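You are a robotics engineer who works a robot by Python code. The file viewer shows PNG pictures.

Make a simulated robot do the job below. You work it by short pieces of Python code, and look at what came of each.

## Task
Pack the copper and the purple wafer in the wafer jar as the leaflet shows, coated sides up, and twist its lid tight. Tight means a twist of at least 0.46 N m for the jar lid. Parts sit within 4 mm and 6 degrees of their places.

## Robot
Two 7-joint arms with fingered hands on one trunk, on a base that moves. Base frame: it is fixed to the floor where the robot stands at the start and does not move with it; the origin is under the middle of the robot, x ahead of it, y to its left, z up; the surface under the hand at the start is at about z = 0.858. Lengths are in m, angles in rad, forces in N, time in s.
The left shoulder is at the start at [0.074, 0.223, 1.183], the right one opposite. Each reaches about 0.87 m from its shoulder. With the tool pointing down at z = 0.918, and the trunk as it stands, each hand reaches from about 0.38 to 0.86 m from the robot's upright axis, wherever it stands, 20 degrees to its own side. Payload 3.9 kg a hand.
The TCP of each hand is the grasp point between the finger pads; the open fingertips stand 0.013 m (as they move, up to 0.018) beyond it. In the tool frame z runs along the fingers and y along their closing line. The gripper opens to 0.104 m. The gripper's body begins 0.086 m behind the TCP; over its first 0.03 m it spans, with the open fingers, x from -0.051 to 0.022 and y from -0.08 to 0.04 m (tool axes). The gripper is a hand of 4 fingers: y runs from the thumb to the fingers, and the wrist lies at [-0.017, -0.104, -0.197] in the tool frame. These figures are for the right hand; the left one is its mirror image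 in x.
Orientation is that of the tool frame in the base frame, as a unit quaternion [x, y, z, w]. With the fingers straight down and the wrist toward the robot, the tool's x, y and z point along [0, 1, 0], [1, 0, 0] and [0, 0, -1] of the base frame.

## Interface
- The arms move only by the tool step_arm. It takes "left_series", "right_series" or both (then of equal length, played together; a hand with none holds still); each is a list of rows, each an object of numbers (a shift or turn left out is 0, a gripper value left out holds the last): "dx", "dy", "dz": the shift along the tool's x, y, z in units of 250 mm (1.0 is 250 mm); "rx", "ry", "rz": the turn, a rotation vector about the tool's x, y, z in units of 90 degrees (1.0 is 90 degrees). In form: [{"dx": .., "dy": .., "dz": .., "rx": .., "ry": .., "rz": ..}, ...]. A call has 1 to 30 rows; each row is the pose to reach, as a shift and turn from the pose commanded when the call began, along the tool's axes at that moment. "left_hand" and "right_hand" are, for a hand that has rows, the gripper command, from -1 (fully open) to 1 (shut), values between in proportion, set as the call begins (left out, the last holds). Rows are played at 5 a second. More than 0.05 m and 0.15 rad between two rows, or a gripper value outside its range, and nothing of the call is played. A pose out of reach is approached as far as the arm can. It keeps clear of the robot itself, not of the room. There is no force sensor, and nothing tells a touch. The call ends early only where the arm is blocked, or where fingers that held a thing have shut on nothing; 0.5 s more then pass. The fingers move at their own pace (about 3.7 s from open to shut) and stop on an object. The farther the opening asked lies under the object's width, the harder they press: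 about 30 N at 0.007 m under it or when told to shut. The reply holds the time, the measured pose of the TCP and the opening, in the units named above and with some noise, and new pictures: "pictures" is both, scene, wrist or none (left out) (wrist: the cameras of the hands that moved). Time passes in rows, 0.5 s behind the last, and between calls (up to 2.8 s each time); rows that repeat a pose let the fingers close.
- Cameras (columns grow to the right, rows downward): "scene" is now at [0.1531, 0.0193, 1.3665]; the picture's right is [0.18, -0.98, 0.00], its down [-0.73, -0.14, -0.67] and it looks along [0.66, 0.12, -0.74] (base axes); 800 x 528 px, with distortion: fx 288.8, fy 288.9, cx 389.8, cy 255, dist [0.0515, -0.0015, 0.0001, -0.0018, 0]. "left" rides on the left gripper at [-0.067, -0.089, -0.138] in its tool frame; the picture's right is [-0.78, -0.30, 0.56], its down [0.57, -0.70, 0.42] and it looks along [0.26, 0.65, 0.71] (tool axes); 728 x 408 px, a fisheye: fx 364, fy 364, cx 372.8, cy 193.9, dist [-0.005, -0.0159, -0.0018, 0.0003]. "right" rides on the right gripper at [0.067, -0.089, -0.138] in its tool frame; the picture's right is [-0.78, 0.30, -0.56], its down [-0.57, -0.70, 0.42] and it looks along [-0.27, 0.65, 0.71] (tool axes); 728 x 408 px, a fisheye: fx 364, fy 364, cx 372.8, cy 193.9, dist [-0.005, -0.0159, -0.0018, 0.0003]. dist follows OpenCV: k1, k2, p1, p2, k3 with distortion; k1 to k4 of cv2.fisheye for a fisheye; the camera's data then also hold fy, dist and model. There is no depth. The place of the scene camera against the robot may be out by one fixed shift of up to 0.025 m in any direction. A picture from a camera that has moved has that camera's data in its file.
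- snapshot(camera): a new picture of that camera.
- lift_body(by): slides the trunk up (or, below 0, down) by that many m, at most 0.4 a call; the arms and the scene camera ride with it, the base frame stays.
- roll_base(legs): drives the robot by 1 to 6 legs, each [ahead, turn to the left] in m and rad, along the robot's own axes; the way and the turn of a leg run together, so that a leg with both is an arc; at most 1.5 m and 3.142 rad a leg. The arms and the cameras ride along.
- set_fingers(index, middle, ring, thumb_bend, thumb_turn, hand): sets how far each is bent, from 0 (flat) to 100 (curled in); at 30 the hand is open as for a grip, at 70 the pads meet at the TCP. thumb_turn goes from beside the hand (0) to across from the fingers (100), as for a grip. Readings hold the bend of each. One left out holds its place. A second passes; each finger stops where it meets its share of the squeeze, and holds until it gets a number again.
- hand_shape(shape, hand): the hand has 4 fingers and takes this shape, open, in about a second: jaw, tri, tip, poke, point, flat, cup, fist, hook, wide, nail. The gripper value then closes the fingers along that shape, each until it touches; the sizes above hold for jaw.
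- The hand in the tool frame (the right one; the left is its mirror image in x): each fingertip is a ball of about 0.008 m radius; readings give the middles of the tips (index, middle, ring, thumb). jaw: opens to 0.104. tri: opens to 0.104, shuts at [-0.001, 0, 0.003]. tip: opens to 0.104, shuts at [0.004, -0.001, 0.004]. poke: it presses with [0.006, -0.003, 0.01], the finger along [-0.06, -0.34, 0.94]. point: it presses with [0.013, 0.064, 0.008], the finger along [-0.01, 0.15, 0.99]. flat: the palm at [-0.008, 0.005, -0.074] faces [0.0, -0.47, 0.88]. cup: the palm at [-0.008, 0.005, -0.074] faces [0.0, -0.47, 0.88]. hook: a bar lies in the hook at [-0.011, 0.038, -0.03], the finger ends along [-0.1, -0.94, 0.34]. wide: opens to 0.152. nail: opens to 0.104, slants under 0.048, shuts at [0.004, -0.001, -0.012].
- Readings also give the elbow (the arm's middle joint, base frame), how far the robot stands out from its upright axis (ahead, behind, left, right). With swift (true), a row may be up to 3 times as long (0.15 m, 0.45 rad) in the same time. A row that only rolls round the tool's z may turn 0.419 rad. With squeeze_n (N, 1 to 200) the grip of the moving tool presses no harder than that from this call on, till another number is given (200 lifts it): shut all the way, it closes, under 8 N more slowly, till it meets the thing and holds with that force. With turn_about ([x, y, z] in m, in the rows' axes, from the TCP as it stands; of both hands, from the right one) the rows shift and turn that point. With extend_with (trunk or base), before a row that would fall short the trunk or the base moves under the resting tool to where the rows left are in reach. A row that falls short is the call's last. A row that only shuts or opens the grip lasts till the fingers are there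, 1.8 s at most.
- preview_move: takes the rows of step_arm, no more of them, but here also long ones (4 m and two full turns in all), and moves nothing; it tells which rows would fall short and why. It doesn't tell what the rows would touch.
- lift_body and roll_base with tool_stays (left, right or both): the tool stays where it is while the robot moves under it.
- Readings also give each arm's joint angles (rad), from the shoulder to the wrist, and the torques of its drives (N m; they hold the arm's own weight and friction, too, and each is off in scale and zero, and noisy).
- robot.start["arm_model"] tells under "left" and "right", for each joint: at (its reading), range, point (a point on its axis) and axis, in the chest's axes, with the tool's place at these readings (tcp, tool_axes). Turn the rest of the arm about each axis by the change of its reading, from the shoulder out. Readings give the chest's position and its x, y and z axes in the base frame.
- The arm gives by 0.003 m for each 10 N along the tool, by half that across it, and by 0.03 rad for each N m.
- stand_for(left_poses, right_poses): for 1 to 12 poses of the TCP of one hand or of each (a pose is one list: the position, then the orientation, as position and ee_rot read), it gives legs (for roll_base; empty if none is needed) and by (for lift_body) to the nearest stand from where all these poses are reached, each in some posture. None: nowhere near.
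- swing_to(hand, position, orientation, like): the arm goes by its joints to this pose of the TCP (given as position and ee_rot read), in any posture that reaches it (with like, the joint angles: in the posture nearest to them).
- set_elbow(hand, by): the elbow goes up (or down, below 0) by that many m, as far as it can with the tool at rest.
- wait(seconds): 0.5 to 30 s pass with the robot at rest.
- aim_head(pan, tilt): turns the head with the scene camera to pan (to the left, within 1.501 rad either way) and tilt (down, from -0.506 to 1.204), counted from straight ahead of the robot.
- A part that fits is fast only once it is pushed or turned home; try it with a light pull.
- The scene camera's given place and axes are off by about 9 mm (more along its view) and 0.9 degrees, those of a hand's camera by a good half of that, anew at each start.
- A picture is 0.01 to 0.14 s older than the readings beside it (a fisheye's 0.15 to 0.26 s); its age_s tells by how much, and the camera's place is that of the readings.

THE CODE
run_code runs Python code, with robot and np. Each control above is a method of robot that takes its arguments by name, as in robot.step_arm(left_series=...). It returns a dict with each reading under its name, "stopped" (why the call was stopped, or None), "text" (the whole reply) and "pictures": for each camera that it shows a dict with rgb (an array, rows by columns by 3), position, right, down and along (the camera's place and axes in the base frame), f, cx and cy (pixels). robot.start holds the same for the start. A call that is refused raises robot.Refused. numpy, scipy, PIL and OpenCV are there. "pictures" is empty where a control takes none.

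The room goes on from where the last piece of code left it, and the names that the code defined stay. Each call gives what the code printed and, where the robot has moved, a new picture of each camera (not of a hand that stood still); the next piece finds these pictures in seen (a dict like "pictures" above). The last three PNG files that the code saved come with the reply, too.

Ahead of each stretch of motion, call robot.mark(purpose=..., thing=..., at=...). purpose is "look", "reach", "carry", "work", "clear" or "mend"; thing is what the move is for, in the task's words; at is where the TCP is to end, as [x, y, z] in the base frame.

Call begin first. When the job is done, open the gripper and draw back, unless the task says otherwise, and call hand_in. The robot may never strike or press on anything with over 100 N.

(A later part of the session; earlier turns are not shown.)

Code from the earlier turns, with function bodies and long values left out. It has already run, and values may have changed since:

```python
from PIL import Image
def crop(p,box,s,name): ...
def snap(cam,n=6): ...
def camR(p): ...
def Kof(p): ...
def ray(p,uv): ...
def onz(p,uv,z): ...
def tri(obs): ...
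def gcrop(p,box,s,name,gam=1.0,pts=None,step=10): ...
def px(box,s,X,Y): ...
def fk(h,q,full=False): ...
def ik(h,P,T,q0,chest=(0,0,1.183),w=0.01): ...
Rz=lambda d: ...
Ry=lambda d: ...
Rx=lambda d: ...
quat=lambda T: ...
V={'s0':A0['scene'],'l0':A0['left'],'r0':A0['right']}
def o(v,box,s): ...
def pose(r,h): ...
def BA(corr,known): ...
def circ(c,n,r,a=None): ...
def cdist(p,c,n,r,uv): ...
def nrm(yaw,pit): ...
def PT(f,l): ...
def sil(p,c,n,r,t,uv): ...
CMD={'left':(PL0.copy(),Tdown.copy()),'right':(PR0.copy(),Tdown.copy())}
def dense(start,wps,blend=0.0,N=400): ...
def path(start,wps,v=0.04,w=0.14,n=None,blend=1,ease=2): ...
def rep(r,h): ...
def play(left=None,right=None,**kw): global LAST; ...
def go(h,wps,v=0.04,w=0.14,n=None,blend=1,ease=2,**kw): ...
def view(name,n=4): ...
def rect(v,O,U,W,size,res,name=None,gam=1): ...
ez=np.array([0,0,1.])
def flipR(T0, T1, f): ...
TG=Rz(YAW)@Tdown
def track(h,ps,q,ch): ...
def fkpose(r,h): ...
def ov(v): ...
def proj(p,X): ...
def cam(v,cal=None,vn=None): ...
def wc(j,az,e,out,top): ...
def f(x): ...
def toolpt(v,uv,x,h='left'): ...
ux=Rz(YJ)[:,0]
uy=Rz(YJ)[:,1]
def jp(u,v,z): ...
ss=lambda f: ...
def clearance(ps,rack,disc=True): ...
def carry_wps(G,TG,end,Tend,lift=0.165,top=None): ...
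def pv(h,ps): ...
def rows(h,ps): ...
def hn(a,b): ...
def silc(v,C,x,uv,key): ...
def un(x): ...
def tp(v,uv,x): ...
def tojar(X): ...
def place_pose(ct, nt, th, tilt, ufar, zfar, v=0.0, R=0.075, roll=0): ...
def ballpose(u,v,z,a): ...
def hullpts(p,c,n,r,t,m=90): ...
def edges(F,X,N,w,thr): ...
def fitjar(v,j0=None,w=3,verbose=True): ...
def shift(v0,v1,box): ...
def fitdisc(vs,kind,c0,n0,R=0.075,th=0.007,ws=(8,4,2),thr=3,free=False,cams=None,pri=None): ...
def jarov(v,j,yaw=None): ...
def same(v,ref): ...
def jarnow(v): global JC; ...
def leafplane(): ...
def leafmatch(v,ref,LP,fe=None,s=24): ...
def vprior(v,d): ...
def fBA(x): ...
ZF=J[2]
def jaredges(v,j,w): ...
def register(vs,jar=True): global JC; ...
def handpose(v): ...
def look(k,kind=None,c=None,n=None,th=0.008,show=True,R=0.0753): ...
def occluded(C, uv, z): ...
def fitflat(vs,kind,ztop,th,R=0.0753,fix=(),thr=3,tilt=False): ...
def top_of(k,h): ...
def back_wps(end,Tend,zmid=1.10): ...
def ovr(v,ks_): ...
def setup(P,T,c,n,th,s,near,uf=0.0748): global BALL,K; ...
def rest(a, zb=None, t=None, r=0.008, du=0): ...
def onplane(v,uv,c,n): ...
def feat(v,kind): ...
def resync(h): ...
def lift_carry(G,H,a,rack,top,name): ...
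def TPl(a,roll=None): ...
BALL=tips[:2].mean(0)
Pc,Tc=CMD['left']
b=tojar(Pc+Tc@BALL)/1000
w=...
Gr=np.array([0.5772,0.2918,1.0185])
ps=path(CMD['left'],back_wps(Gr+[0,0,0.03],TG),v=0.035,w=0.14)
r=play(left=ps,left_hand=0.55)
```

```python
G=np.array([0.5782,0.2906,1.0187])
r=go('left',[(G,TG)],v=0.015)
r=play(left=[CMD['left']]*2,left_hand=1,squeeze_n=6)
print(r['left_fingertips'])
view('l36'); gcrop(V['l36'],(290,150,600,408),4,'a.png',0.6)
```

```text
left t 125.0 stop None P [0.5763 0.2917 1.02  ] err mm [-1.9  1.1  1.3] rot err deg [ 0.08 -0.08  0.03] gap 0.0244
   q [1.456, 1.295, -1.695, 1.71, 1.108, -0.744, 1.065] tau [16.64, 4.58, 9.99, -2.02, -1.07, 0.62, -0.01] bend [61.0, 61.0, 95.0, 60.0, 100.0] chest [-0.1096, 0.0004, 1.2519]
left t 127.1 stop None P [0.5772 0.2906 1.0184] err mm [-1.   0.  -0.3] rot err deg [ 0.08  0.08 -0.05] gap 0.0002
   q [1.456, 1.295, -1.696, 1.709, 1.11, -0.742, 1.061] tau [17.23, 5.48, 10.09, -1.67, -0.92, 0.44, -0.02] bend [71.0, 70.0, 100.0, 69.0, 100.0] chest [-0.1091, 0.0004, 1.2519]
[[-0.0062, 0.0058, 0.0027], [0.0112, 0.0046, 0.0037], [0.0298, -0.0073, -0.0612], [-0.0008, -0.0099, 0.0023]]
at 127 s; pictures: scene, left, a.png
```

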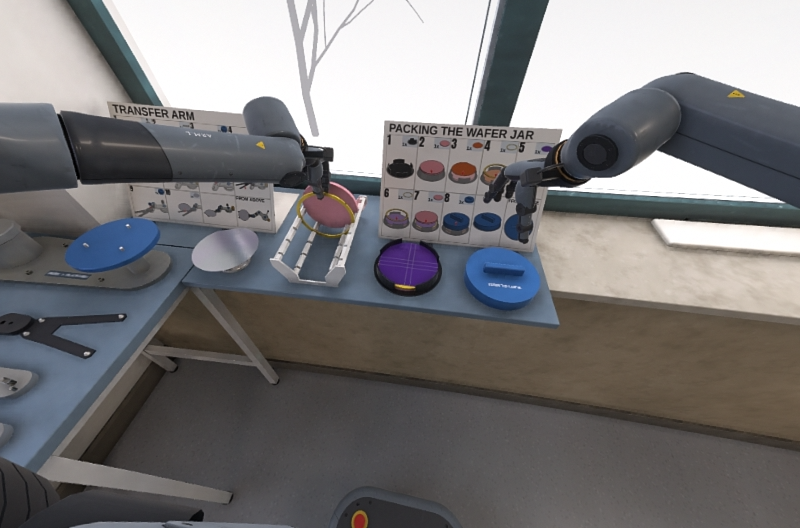

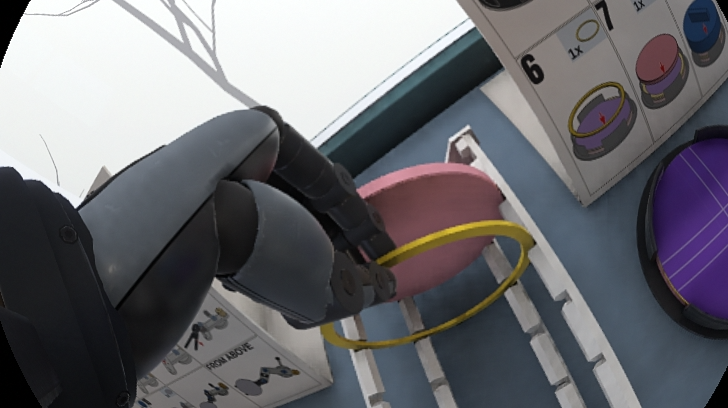

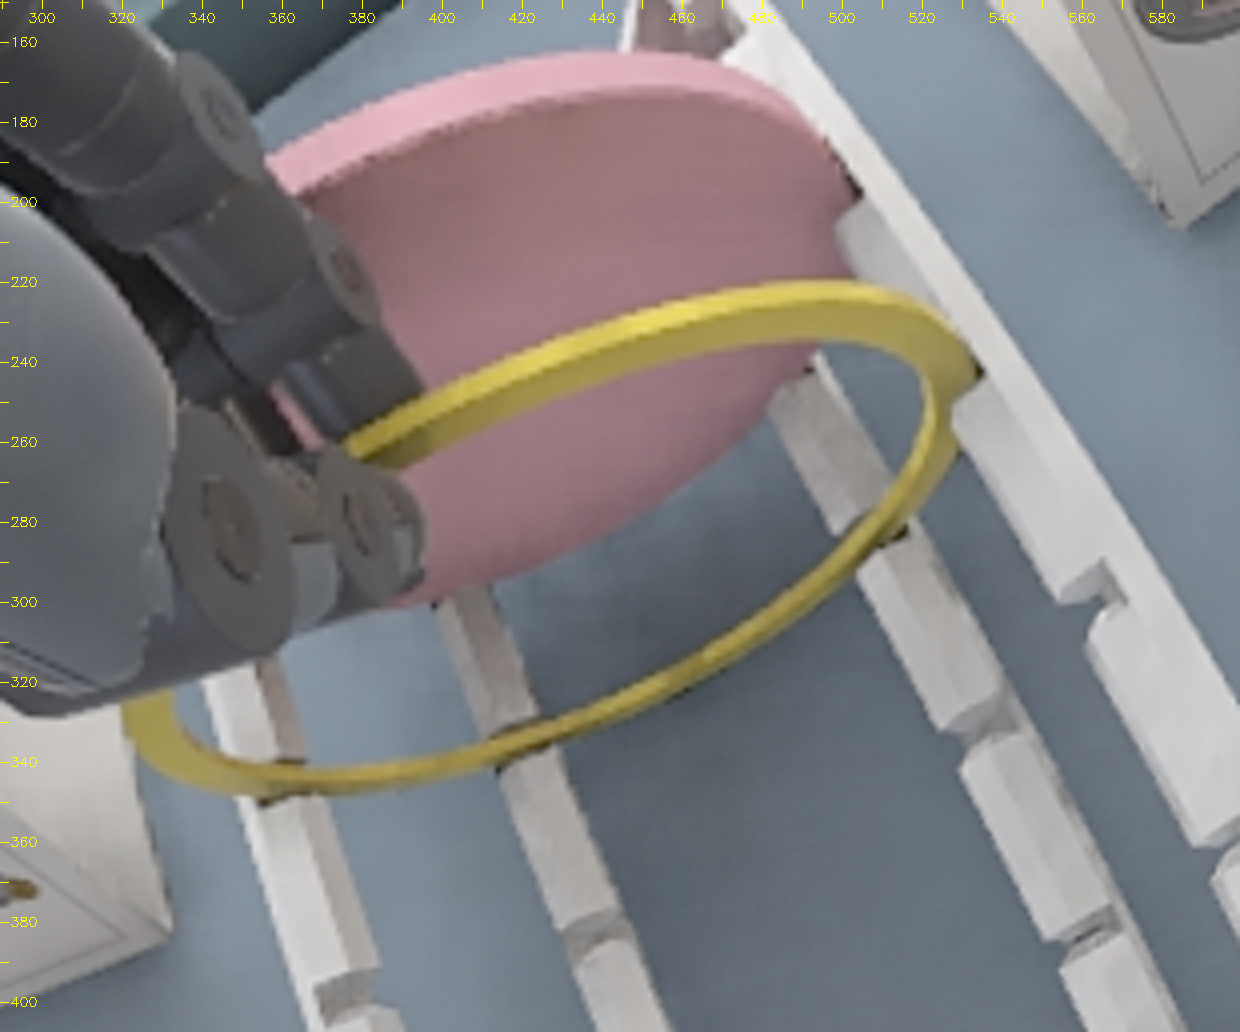

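```python
lift_carry(G,jp(-0.073,0.0005,0.932),11,['pad1'],(0.445,0.08,1.03),'yellow ring')
P,T=CMD['left']
P,T,c,n=look('37','yellow',P+T@[0.002,0.002,.075],T@[0,-1,.03],th=0.003,R=0.0753)
```

```text
every row is in reach
30 {'pad1': 0.05, 'leaflet': 0.05, 'leaflet2': 0.157, 'rails': 0.062, 'jar': 0.018, 'right': 0.11}
left t 129.7 stop None P [0.5771 0.2925 1.1831] err mm [-1.1  1.9 -0.6] rot err deg [ 0.08  0.08 -0.05] gap 0.0003
   q [1.712, 1.368, -1.581, 1.688, 1.44, -1.016, 0.815] tau [16.77, 3.32, 10.91, -3.02, -1.11, 0.65, -0.08] bend [71.0, 71.0, 100.0, 69.0, 100.0] chest [-0.1083, -0.0004, 1.2547]
[[-0.0071, 0.0071, 0.0032], [0.0108, 0.0038, 0.004], [0.0304, -0.0045, -0.0638], [-0.0008, -0.0099, 0.0023]]
left t 136.2 stop None P [0.4407 0.0654 0.9341] err mm [1.9 1.8 2.1] rot err deg [-0.23  0.25  0.24] gap 0.0014
   q [1.602, 0.731, -2.155, 2.108, 0.421, -1.145, -0.836] tau [14.85, 4.15, 7.34, 0.57, -0.96, -0.32, -0.16] bend [71.0, 71.0, 100.0, 68.0, 100.0] chest [-0.1087, 0.0004, 1.2534]
[[-0.0075, 0.0062, 0.0022], [0.0105, 0.0056, 0.0043], [0.0297, -0.0036, -0.0641], [-0.0002, -0.0109, 0.0023]]
jar shift from start mm [9.  1.4] {'l37': (21, 57), 'r37': (33, 82)} res 0.28
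l37 true-cmd mm [1.2 2.3 1.6] deg [-0.02  0.58  0.54]
  tips [[-70.6, 10.1, 68.8], [-68.3, -7.8, 69.0], [-67.0, 2.9, 85.5]]
['l37', 'r37'] c [ 1.  -0.6 60.8] tilt,roll [11.8  4.3] R,th [0.0753 0.003 ] {'l37': 76, 'r37': 86} 0.19
  in tool [ 0.0039 -0.0004  0.0739] [-0.0725 -0.9974  0.0057]
at 136 s; pictures: scene, left, a.png, b.png
```

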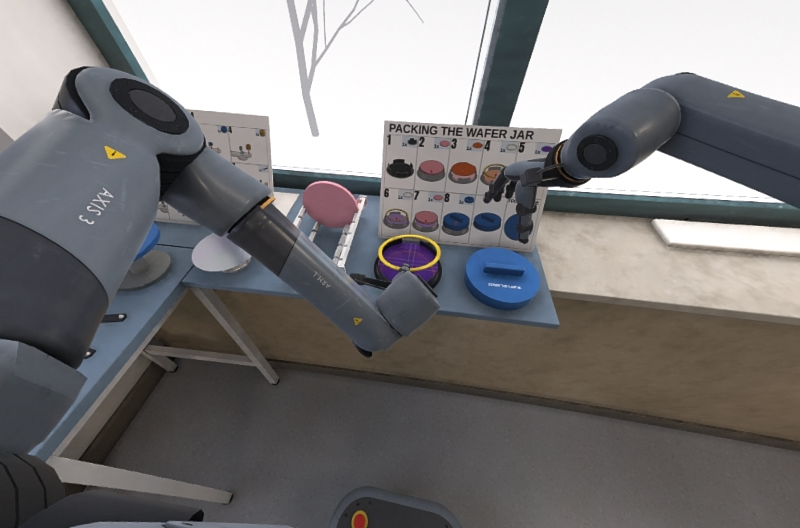

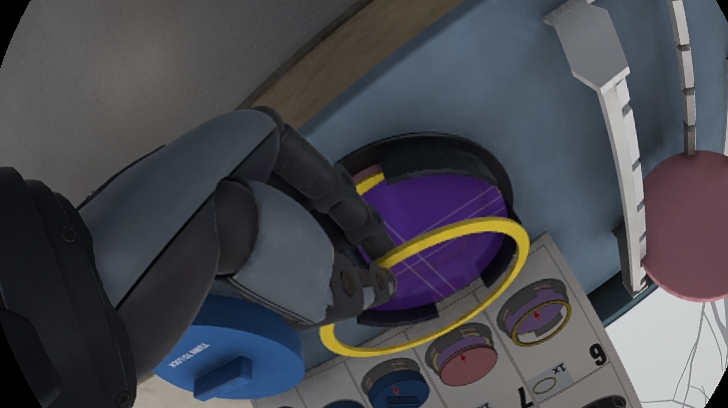

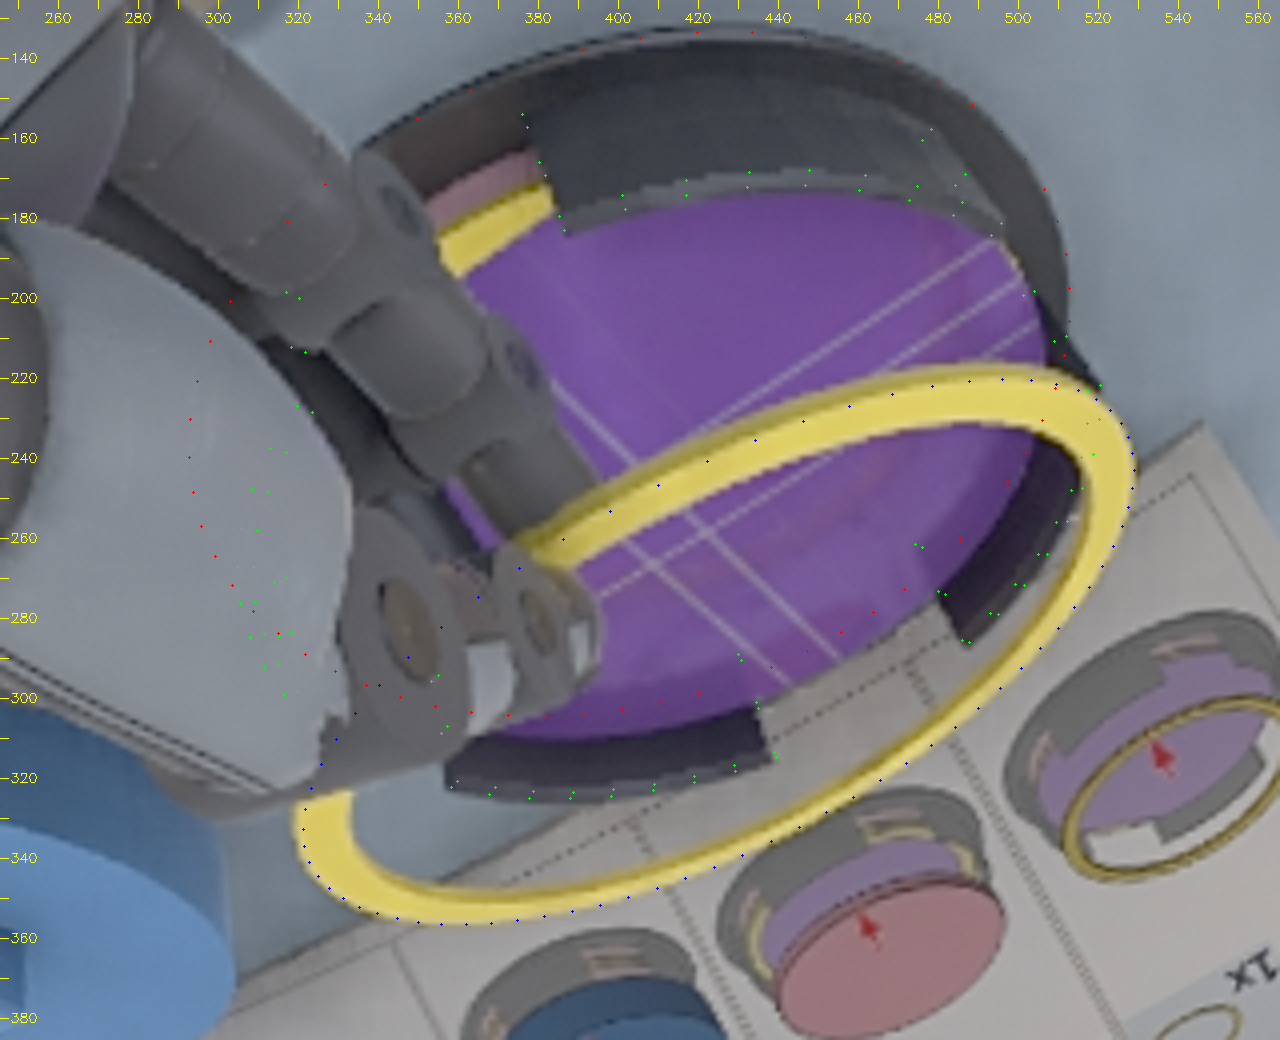

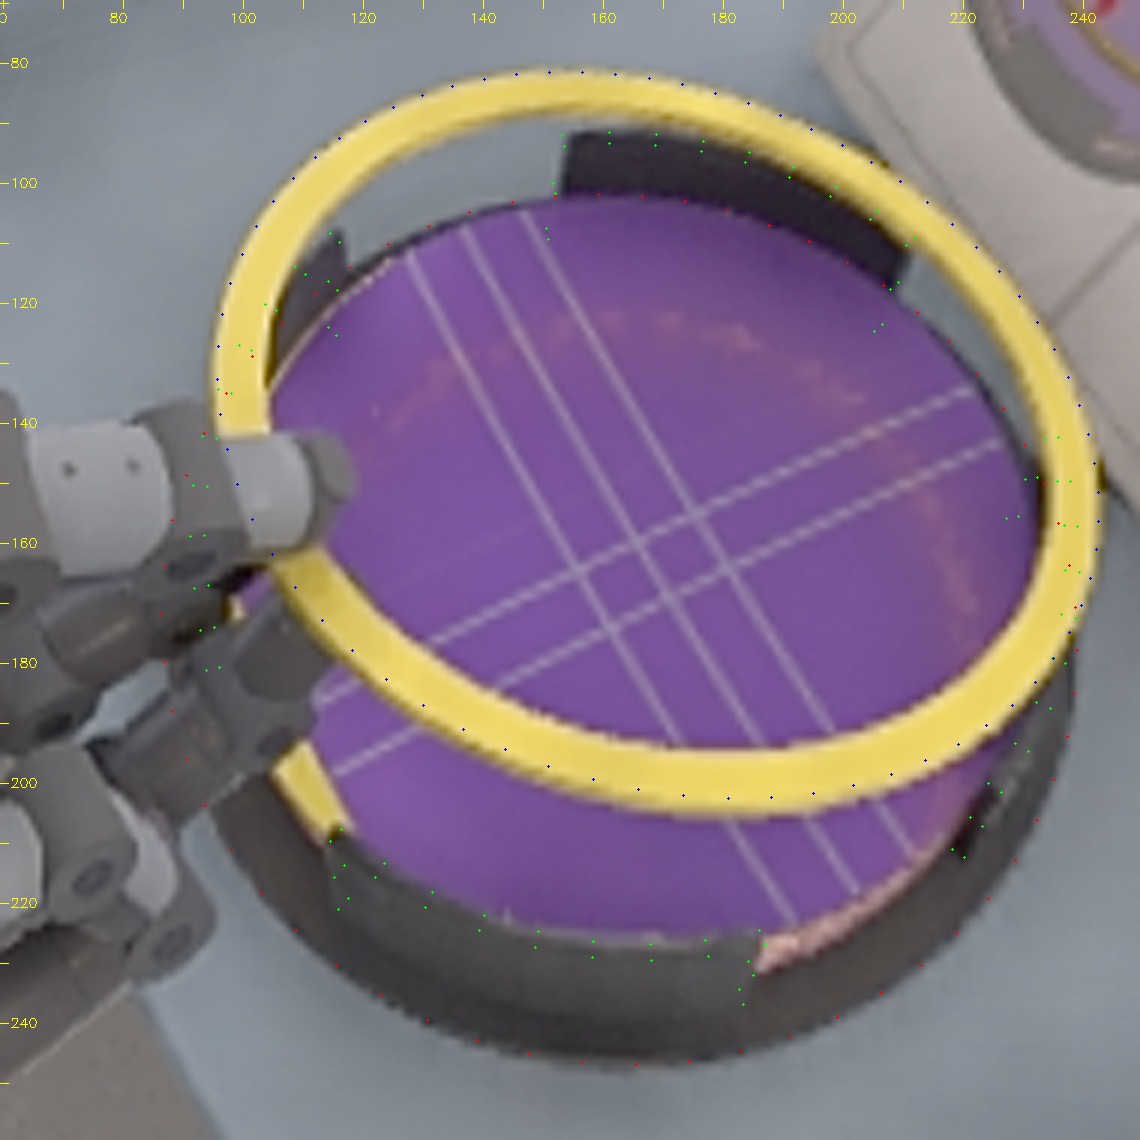

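```python
ROLL=2
setup(P,T,c,n,0.003,0.0154,0.075,uf=0.0738)
p0=rest(K['a0'],t=K['t0'],r=K['off'])
r=go('left',[(p0[0]+[-0.001,0,0.016],p0[1]),p0],v=0.005,w=0.03); print(r['left_fingertips'])
P,T,c,n=look('38','yellow',jp(0.0005,0,ZF+.033),hn(.21,0.04),th=0.003,R=0.0753)
```

```text
{'l0': 0.1457, 'L': 0.15, 'a0': 11.5816, 't0': 11.7986, 's': 0.0154, 'uf': 0.0738, 'off': 0.005, 'vb': 0.0026}
  a 12 tilt 11.8 ball u -69.8 z 40.3
left t 138.1 stop None P [0.4393 0.0668 0.9049] err mm [-0.4 -0.3 -0.2] rot err deg [-0.07 -0.48 -0.27] gap 0.0014
   q [1.564, 0.67, -2.196, 2.042, 0.386, -1.141, -0.822] tau [15.22, 3.79, 7.18, 0.85, -0.91, -0.4, -0.12] bend [71.0, 71.0, 100.0, 68.0, 100.0] chest [-0.1087, 0.0005, 1.2531]
[[-0.0075, 0.0062, 0.0022], [0.0105, 0.0056, 0.0043], [0.0297, -0.0036, -0.0641], [-0.0002, -0.0109, 0.0023]]
jar shift from start mm [9.3 1.3] {'l38': (15, 50), 'r38': (33, 86)} res 0.36
l38 true-cmd mm [-1.4 -1.2 -1.3] deg [ 0.03 -0.41 -0.1 ]
  tips [[-72.4, 10.6, 39.3], [-70.4, -7.4, 38.8], [-69.1, 2.7, 55.8]]
['l38', 'r38'] c [ 0.1 -1.2 32.7] tilt,roll [11.2  1.8] R,th [0.0753 0.003 ] {'l38': 76, 'r38': 85} 0.17
  in tool [ 0.004  -0.0018  0.0746] [-0.0677 -0.9977  0.0015]
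at 138 s; pictures: scene, left, a.png, b.png
```

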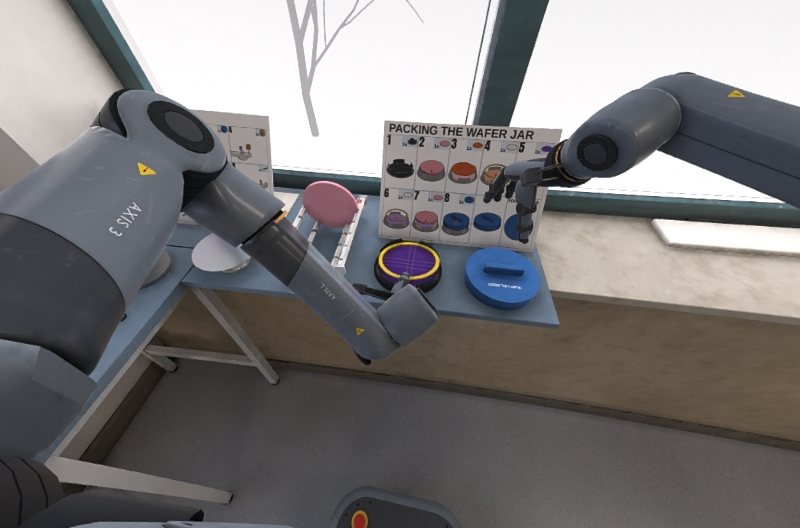

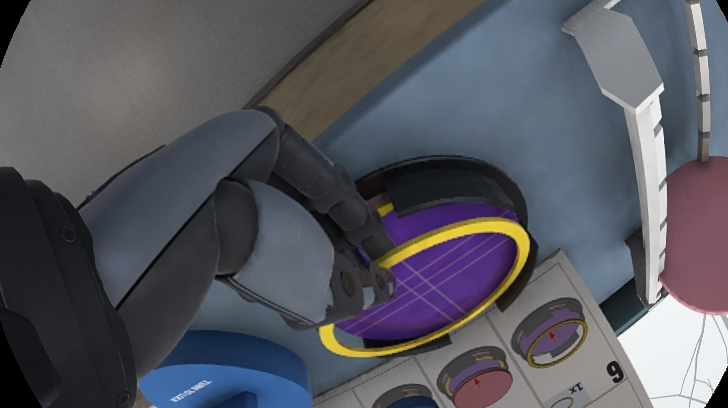

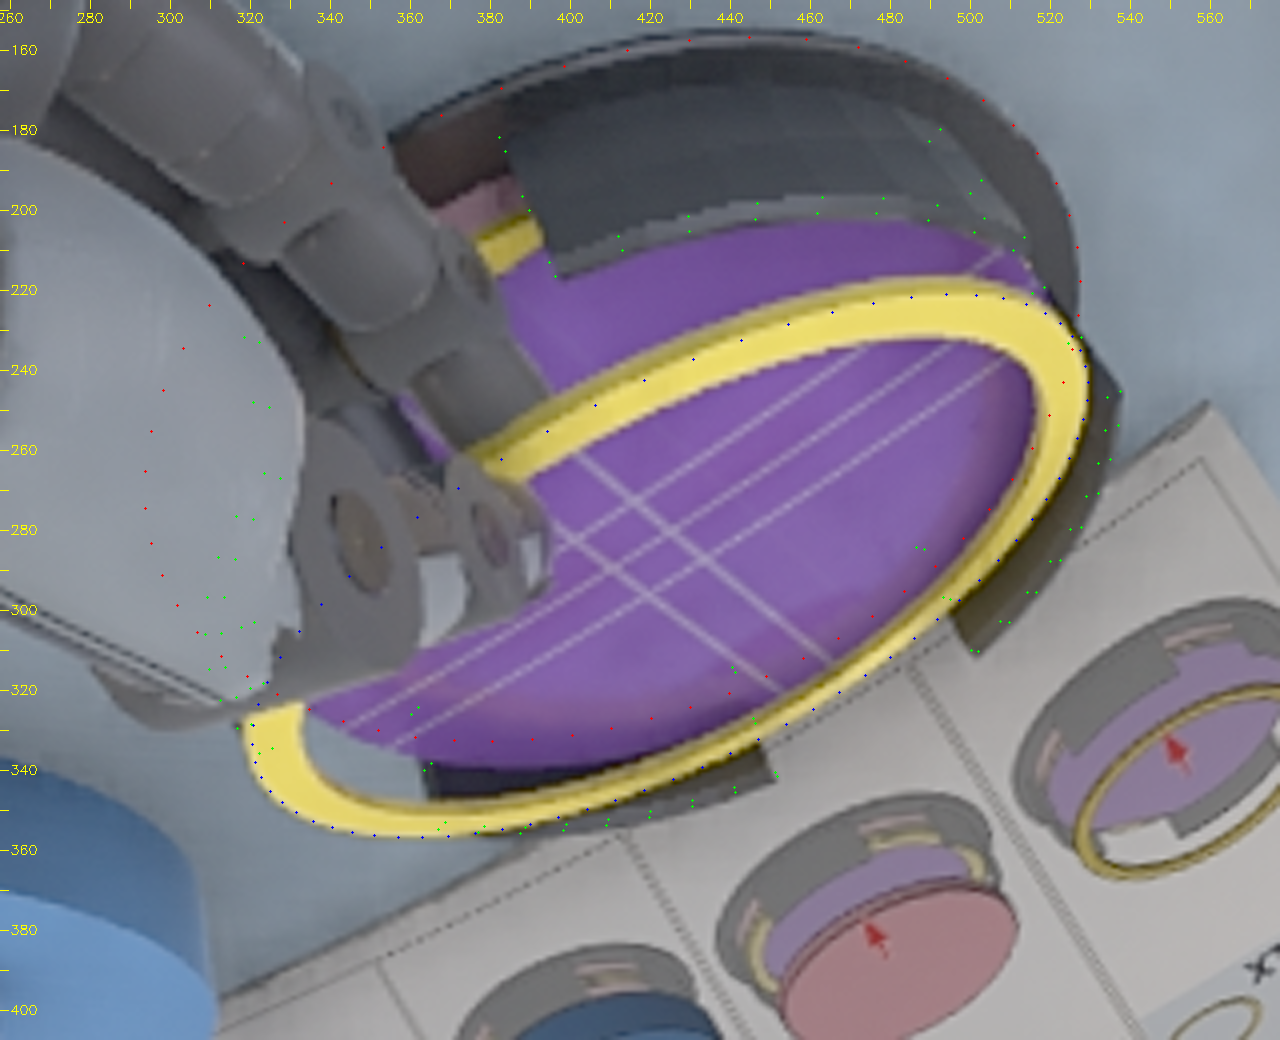

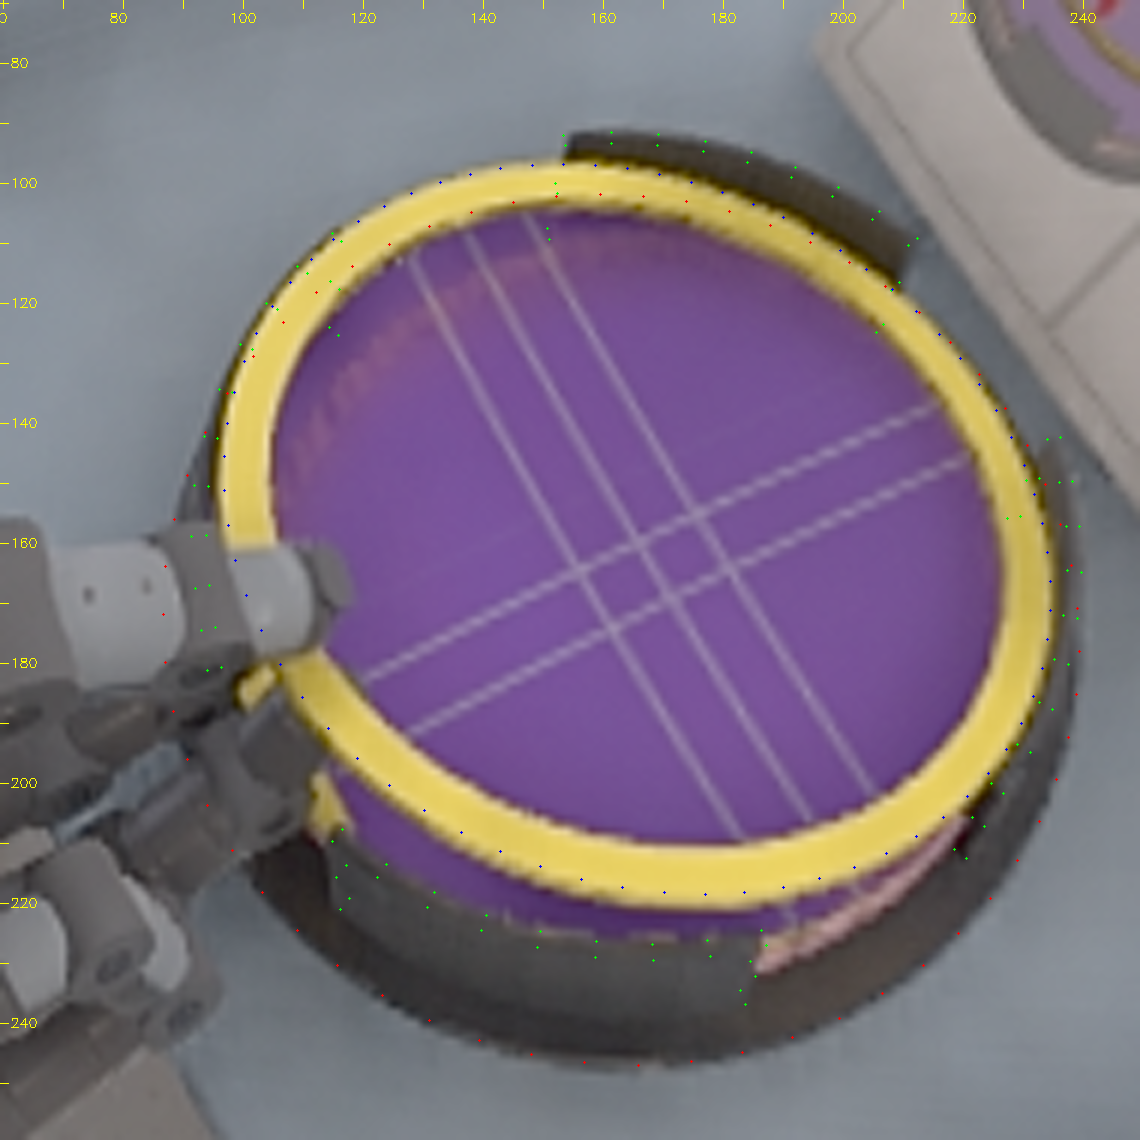

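```python
Pc,Tc=CMD['left']; Pc=Pc+[-0.0009,-0.0007,-0.0005]
setup(Pc,Tc,c,n,0.003,0.0154,0.075,uf=0.0745); K['vb']=0.0026
r=robot.set_fingers(thumb_bend=50,hand='left'); LAST=r; print(r['left_fingertips'],r['left_bend'])
BALL=np.array(r['left_fingertips'])[:2].mean(0); print(tojar(CMD['left'][0]+CMD['left'][1]@BALL))
w=[rest(24,0.0355),rest(38,0.030),rest(55,0.0245)]
r=go('left',w,v=0.005,w=0.055); print(r['left_fingertips'])
P,T,c,n=look('39','yellow',jp(0,0,ZF+.025),hn(.11,0),th=0.003,R=0.0753)
```

```text
{'l0': 0.1461, 'L': 0.15, 'a0': 11.5816, 't0': 11.243, 's': 0.0154, 'uf': 0.0745, 'off': 0.0053, 'vb': 0.0033}
[[-0.0075, 0.0062, 0.0022], [0.0105, 0.0056, 0.0043], [0.0297, -0.0036, -0.0641], [0.0043, -0.0302, 0.0036]] [71.0, 71.0, 100.0, 55.0, 100.0]
[-70.9453   2.0787  39.8247]
  a 24 tilt 10.9 ball u -72.2 z 35.5
  a 38 tilt 8.6 ball u -75.1 z 30.0
  a 55 tilt 6.2 ball u -78.2 z 24.5
left t 143.0 stop None P [0.4373 0.0662 0.8884] err mm [ 0.8 -0.6 -0.5] rot err deg [-0.19 -0.58 -0.35] gap 0.0285
   q [1.67, 0.686, -1.958, 1.794, 1.679, -0.937, -1.798] tau [17.18, 4.46, 8.53, -1.65, -0.63, -0.03, -0.1] bend [71.0, 71.0, 100.0, 56.0, 100.0] chest [-0.1088, 0.0003, 1.2531]
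[[-0.0075, 0.0062, 0.0022], [0.0105, 0.0056, 0.0043], [0.0297, -0.0036, -0.0641], [0.0042, -0.0343, 0.0024]]
jar shift from start mm [9.2 1. ] {'l39': (0, 63), 'r39': (33, 85)} res 0.42
l39 true-cmd mm [-0.2 -0.9 -0.7] deg [-0.38 -0.27 -0.31]
  tips [[-78.8, 10.9, 24.6], [-77.8, -7.1, 23.0], [-46.1, -2.2, 47.6]]
['l39', 'r39'] c [ 1.3 -0.2 24.2] tilt,roll [5.5 0.4] R,th [0.0753 0.003 ] {'l39': 49, 'r39': 81} 0.26
  in tool [ 0.0009 -0.0594  0.0488] [-0.0237 -0.6529 -0.757 ]
at 143 s; pictures: scene, left, a.png, b.png
```

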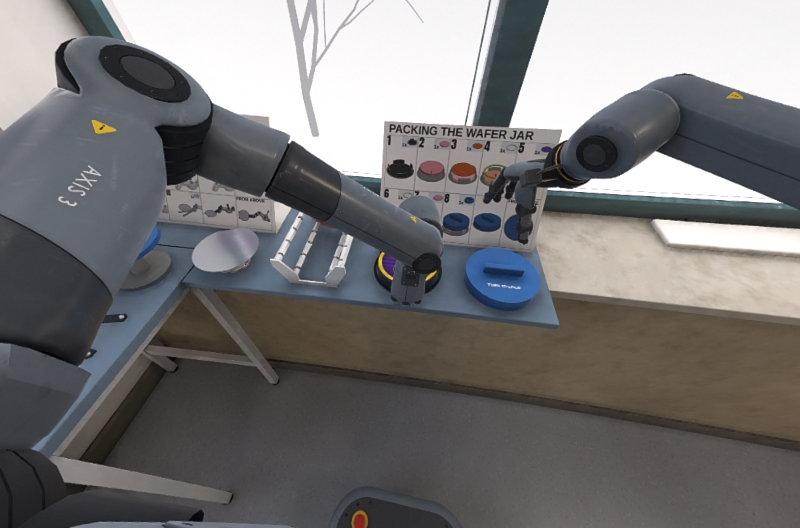

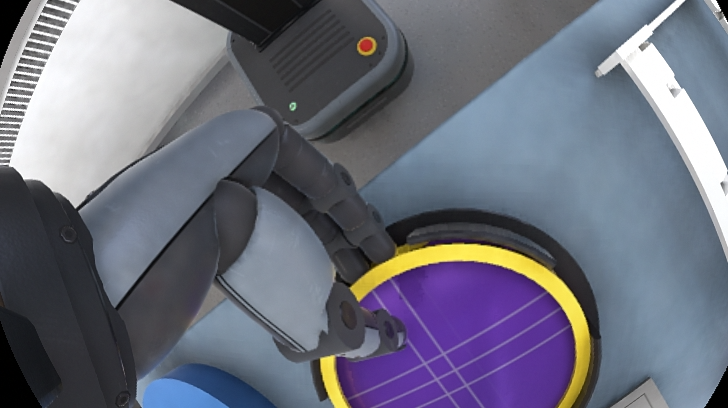

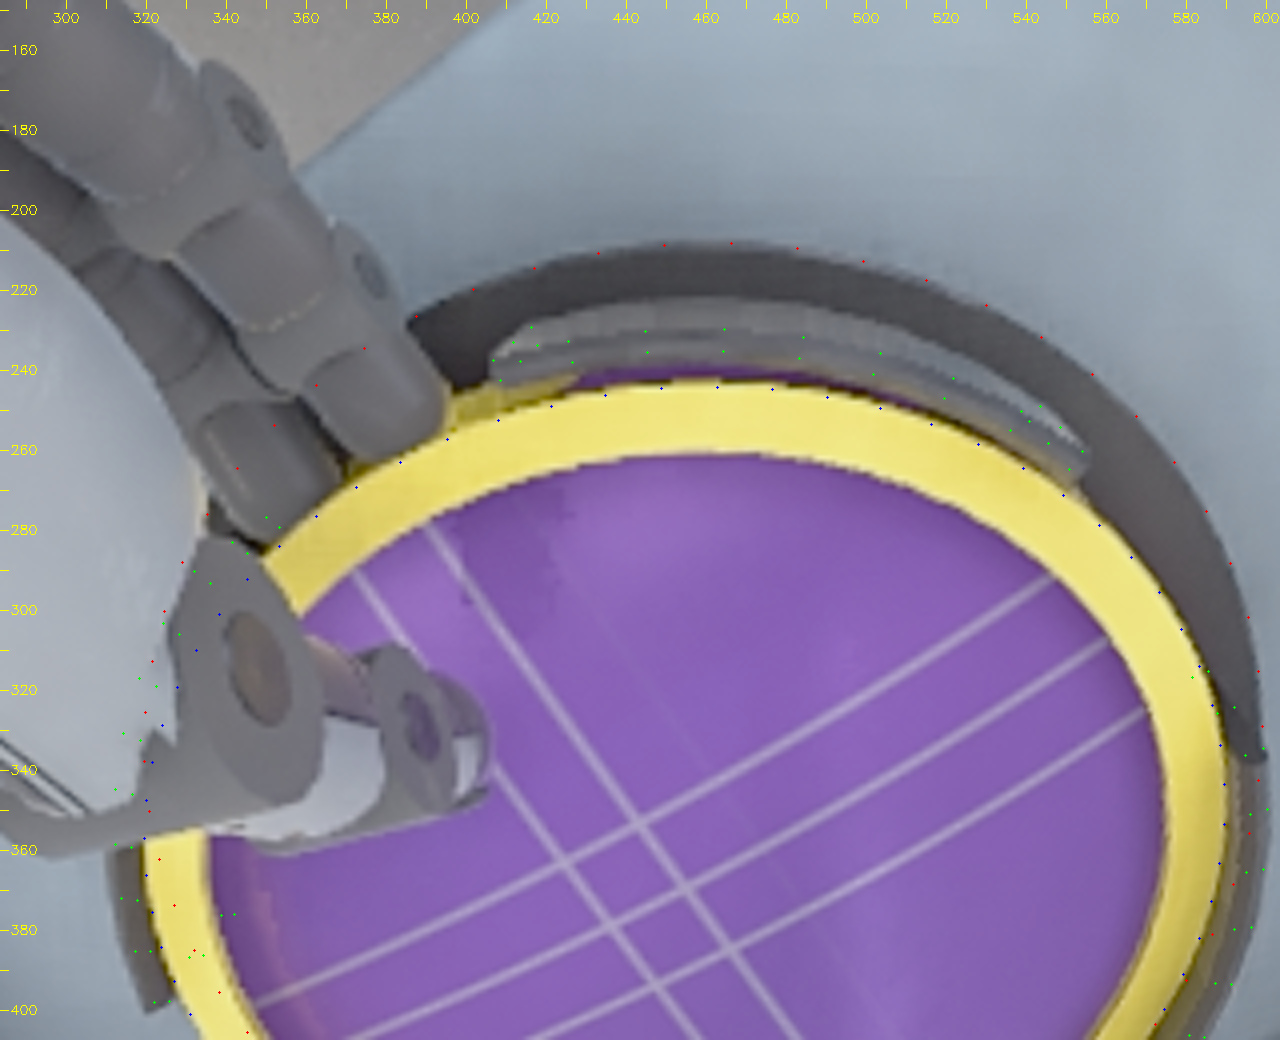

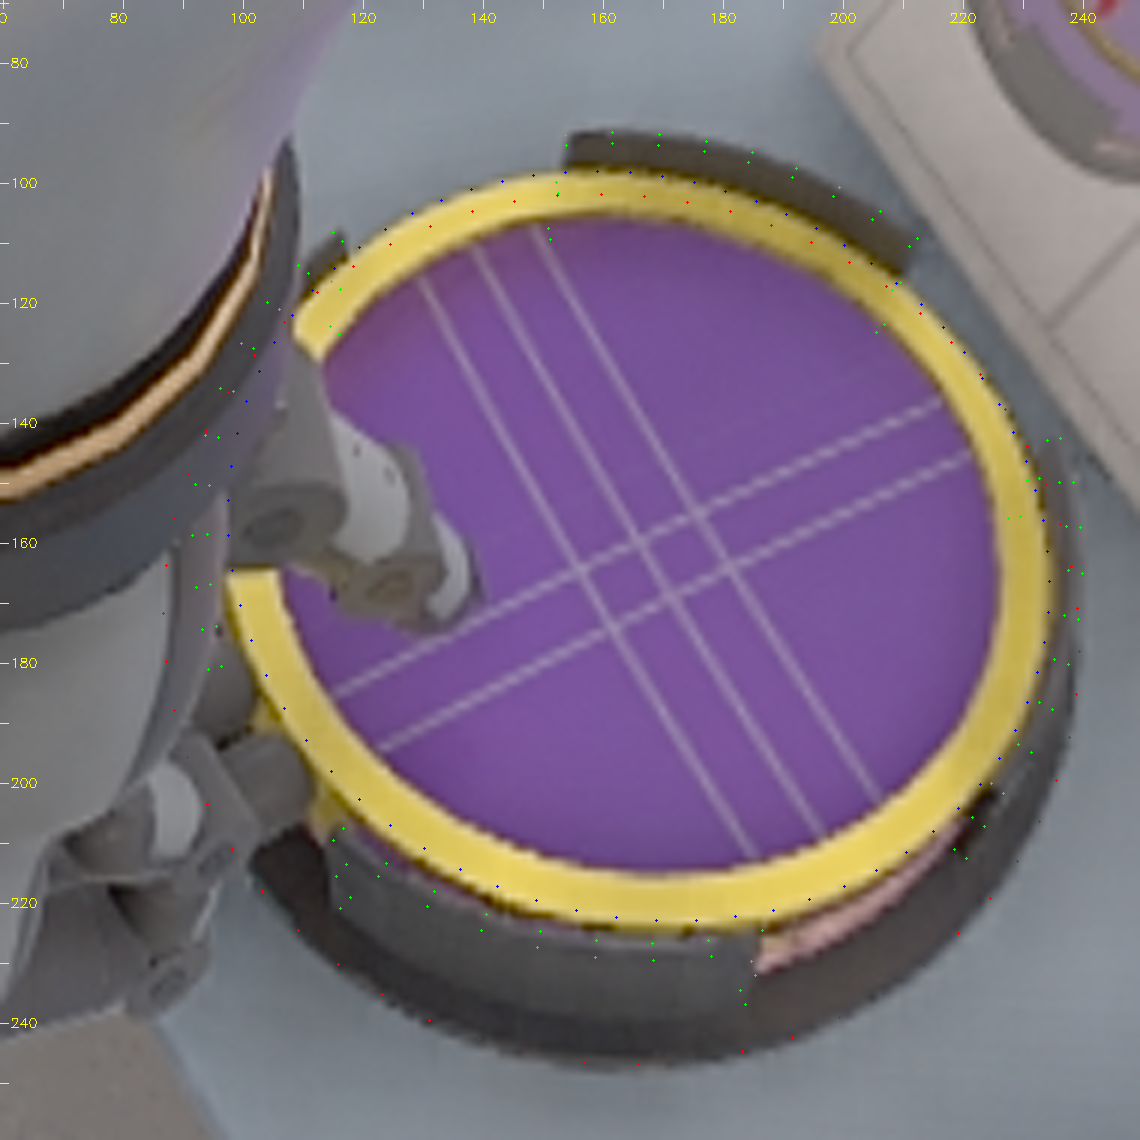

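```python
Pc,Tc=CMD['left']
robot.mark(purpose='clear',thing='yellow ring',at=(Pc-ux*.017-ez*.004).tolist())
r=go('left',[(Pc-ux*0.003-ez*0.0022,Tc),(Pc-ux*0.007-ez*0.004,Tc),(Pc-ux*0.017-ez*0.004,Tc)],v=0.003)
view('l40');view('r40');register(['l40','r40']);handpose('l40')
x=fitflat(['l40','r40'],'yellow',ZF+.0184,.003,R=.0753,fix=(3,4),tilt=True)
gcrop(V['r40'],(60,70,250,260),6,'b.png',0.55)
```

```text
left t 144.9 stop None P [0.4203 0.0646 0.8842] err mm [ 0.8 -1.6 -0.7] rot err deg [-0.22 -0.76 -0.28] gap 0.0285
   q [1.696, 0.693, -1.991, 1.859, 1.655, -0.904, -1.738] tau [17.43, 4.14, 7.89, -1.17, -0.71, 0.09, -0.02] bend [71.0, 71.0, 100.0, 56.0, 100.0] chest [-0.1084, -0.001, 1.2539]
jar shift from start mm [9.  0.9] {'l40': (0, 57), 'r40': (33, 90)} res 0.39
l40 true-cmd mm [ 2.  -1.6 -3.6] deg [-0.36 -0.77 -0.28]
yellow top centre [ 1.5  0.2 17.8] R,th [75.3  3. ] tilt [ 0.  -0.2] {'l40': 54, 'r40': 115} 0.11
at 145 s; pictures: scene, left, b.png
```

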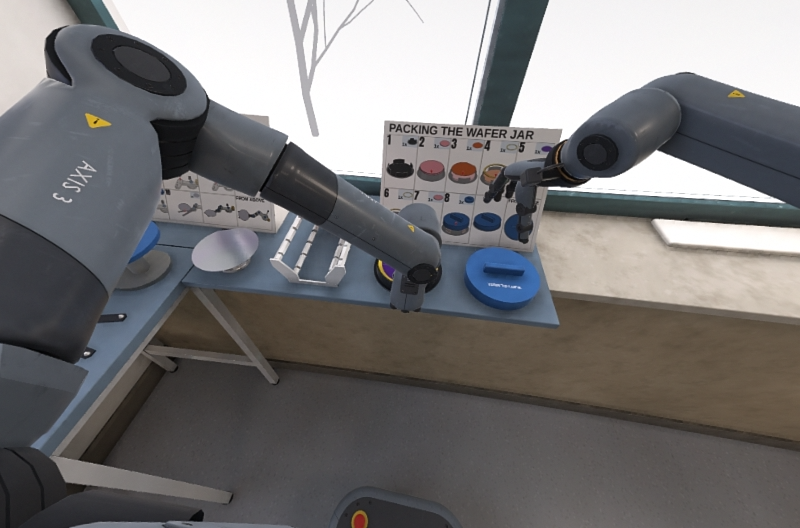

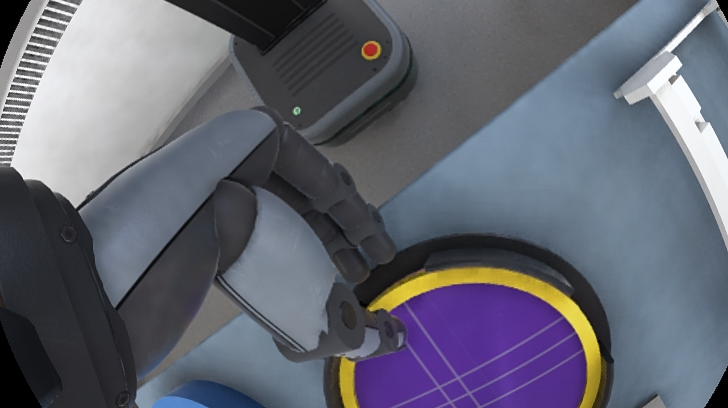

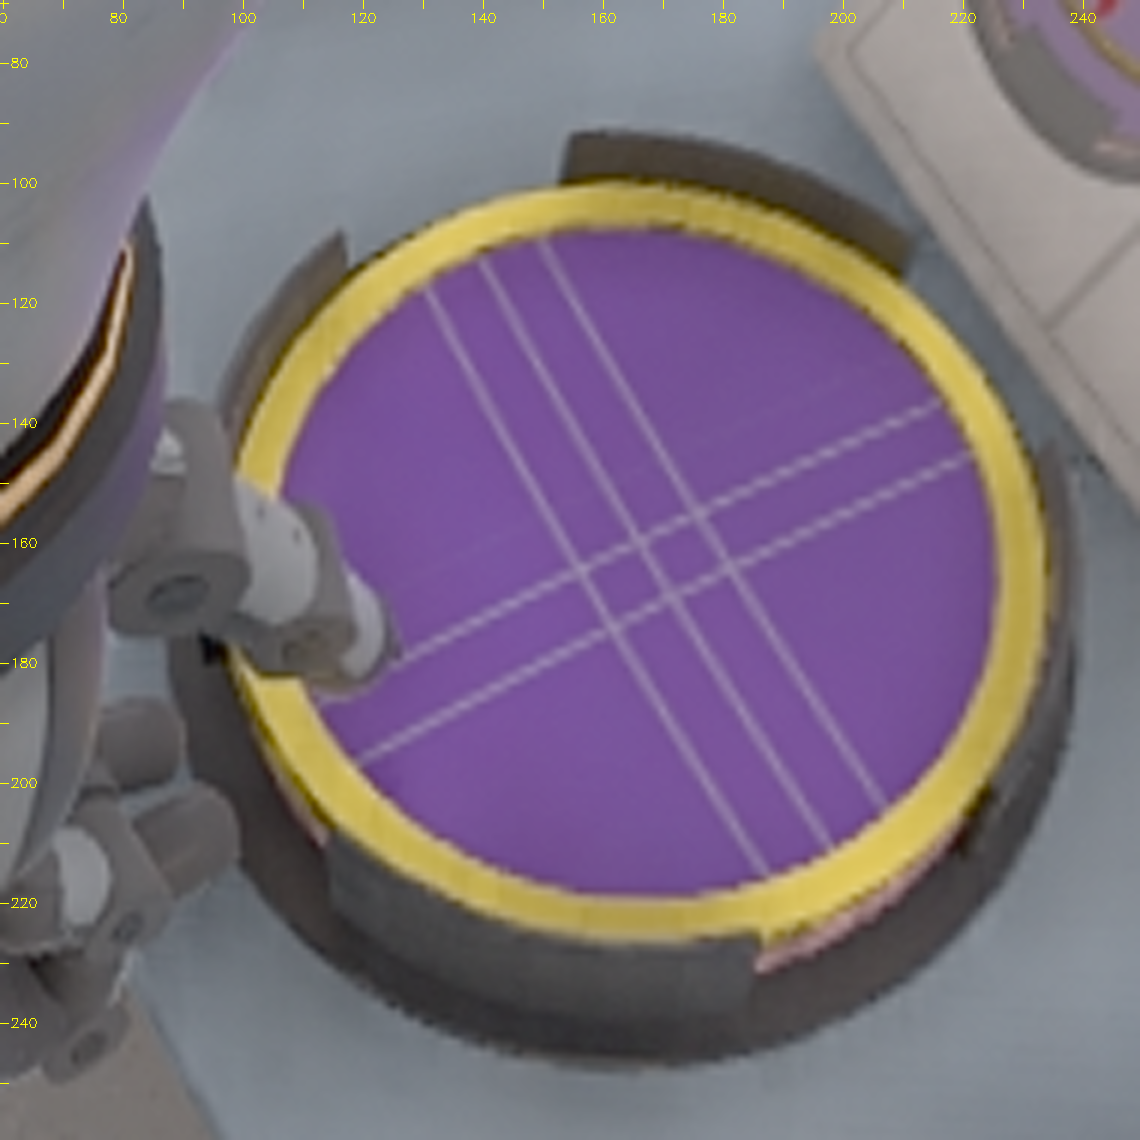

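```python
ROLL=0; resync('left')
Gr=np.array([0.625,0.294,1.0168])
robot.mark(purpose='reach',thing='pink pad',at=Gr.tolist())
wb=back_wps(Gr+[0,0,0.03],TG)
ps=path(CMD['left'],wb,v=0.035,w=0.14); print(len(ps),clearance(ps,['pad1'],disc=False),LAST['left_elbow'])
pv('left',wb+[(Gr,TG)]+carry_wps(Gr,TG,jp(-.072,0,.91),TPl(12),top=(0.445,0.08,1.03))+[(jp(-.072,0,.89),TPl(56))])
r=play(left=ps,left_hand=0.48); print(r['left_fingertips'])
view('l41');view('r41');view('s41'); register(['l41','r41','s41']); P,T=handpose('l41')
fitflat(['l41','r41','s41'],'yellow',ZF+.0184,.003,R=.0753,fix=(4,))
gcrop(V['l41'],(290,130,620,408),4,'a.png',0.6,ovr('l41',['pad1']))
```

```text
reading-fk [ 0.4  0.9 -2.6]
25 {'pad1': 0.034, 'leaflet': 0.135, 'leaflet2': 0.136, 'rails': 0.12, 'jar': 0.02, 'right': 0.147} [0.2583, 0.2904, 1.3217]
every row is in reach
left t 150.3 stop None P [0.6251 0.2936 1.0463] err mm [ 0.1 -0.4 -0.5] rot err deg [-0.01  0.32 -0.13] gap 0.0266
   q [1.799, 1.093, -2.108, 1.468, 1.487, -0.572, 0.929] tau [19.6, 3.67, 8.12, -3.93, -0.95, 0.63, 0.02] bend [59.0, 60.0, 95.0, 60.0, 100.0] chest [-0.109, 0.0004, 1.2537]
[[-0.0091, 0.0219, 0.004], [0.0114, 0.0217, 0.0039], [0.0303, -0.0075, -0.0545], [0.0011, -0.023, 0.0035]]
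jar shift from start mm [9.4 1.3] {'l41': (19, 65), 'r41': (33, 109), 's41': (28, 103)} res 0.26
l41 true-cmd mm [ 0.4 -0.3 -1.6] deg [ 0.1   0.43 -0.11]
yellow top centre [ 1.   0.  18.3] R,th [75.4  3. ] tilt [-0.  0.] {'l41': 45, 'r41': 128, 's41': 102} 0.2
at 150 s; pictures: scene, left, a.png
```

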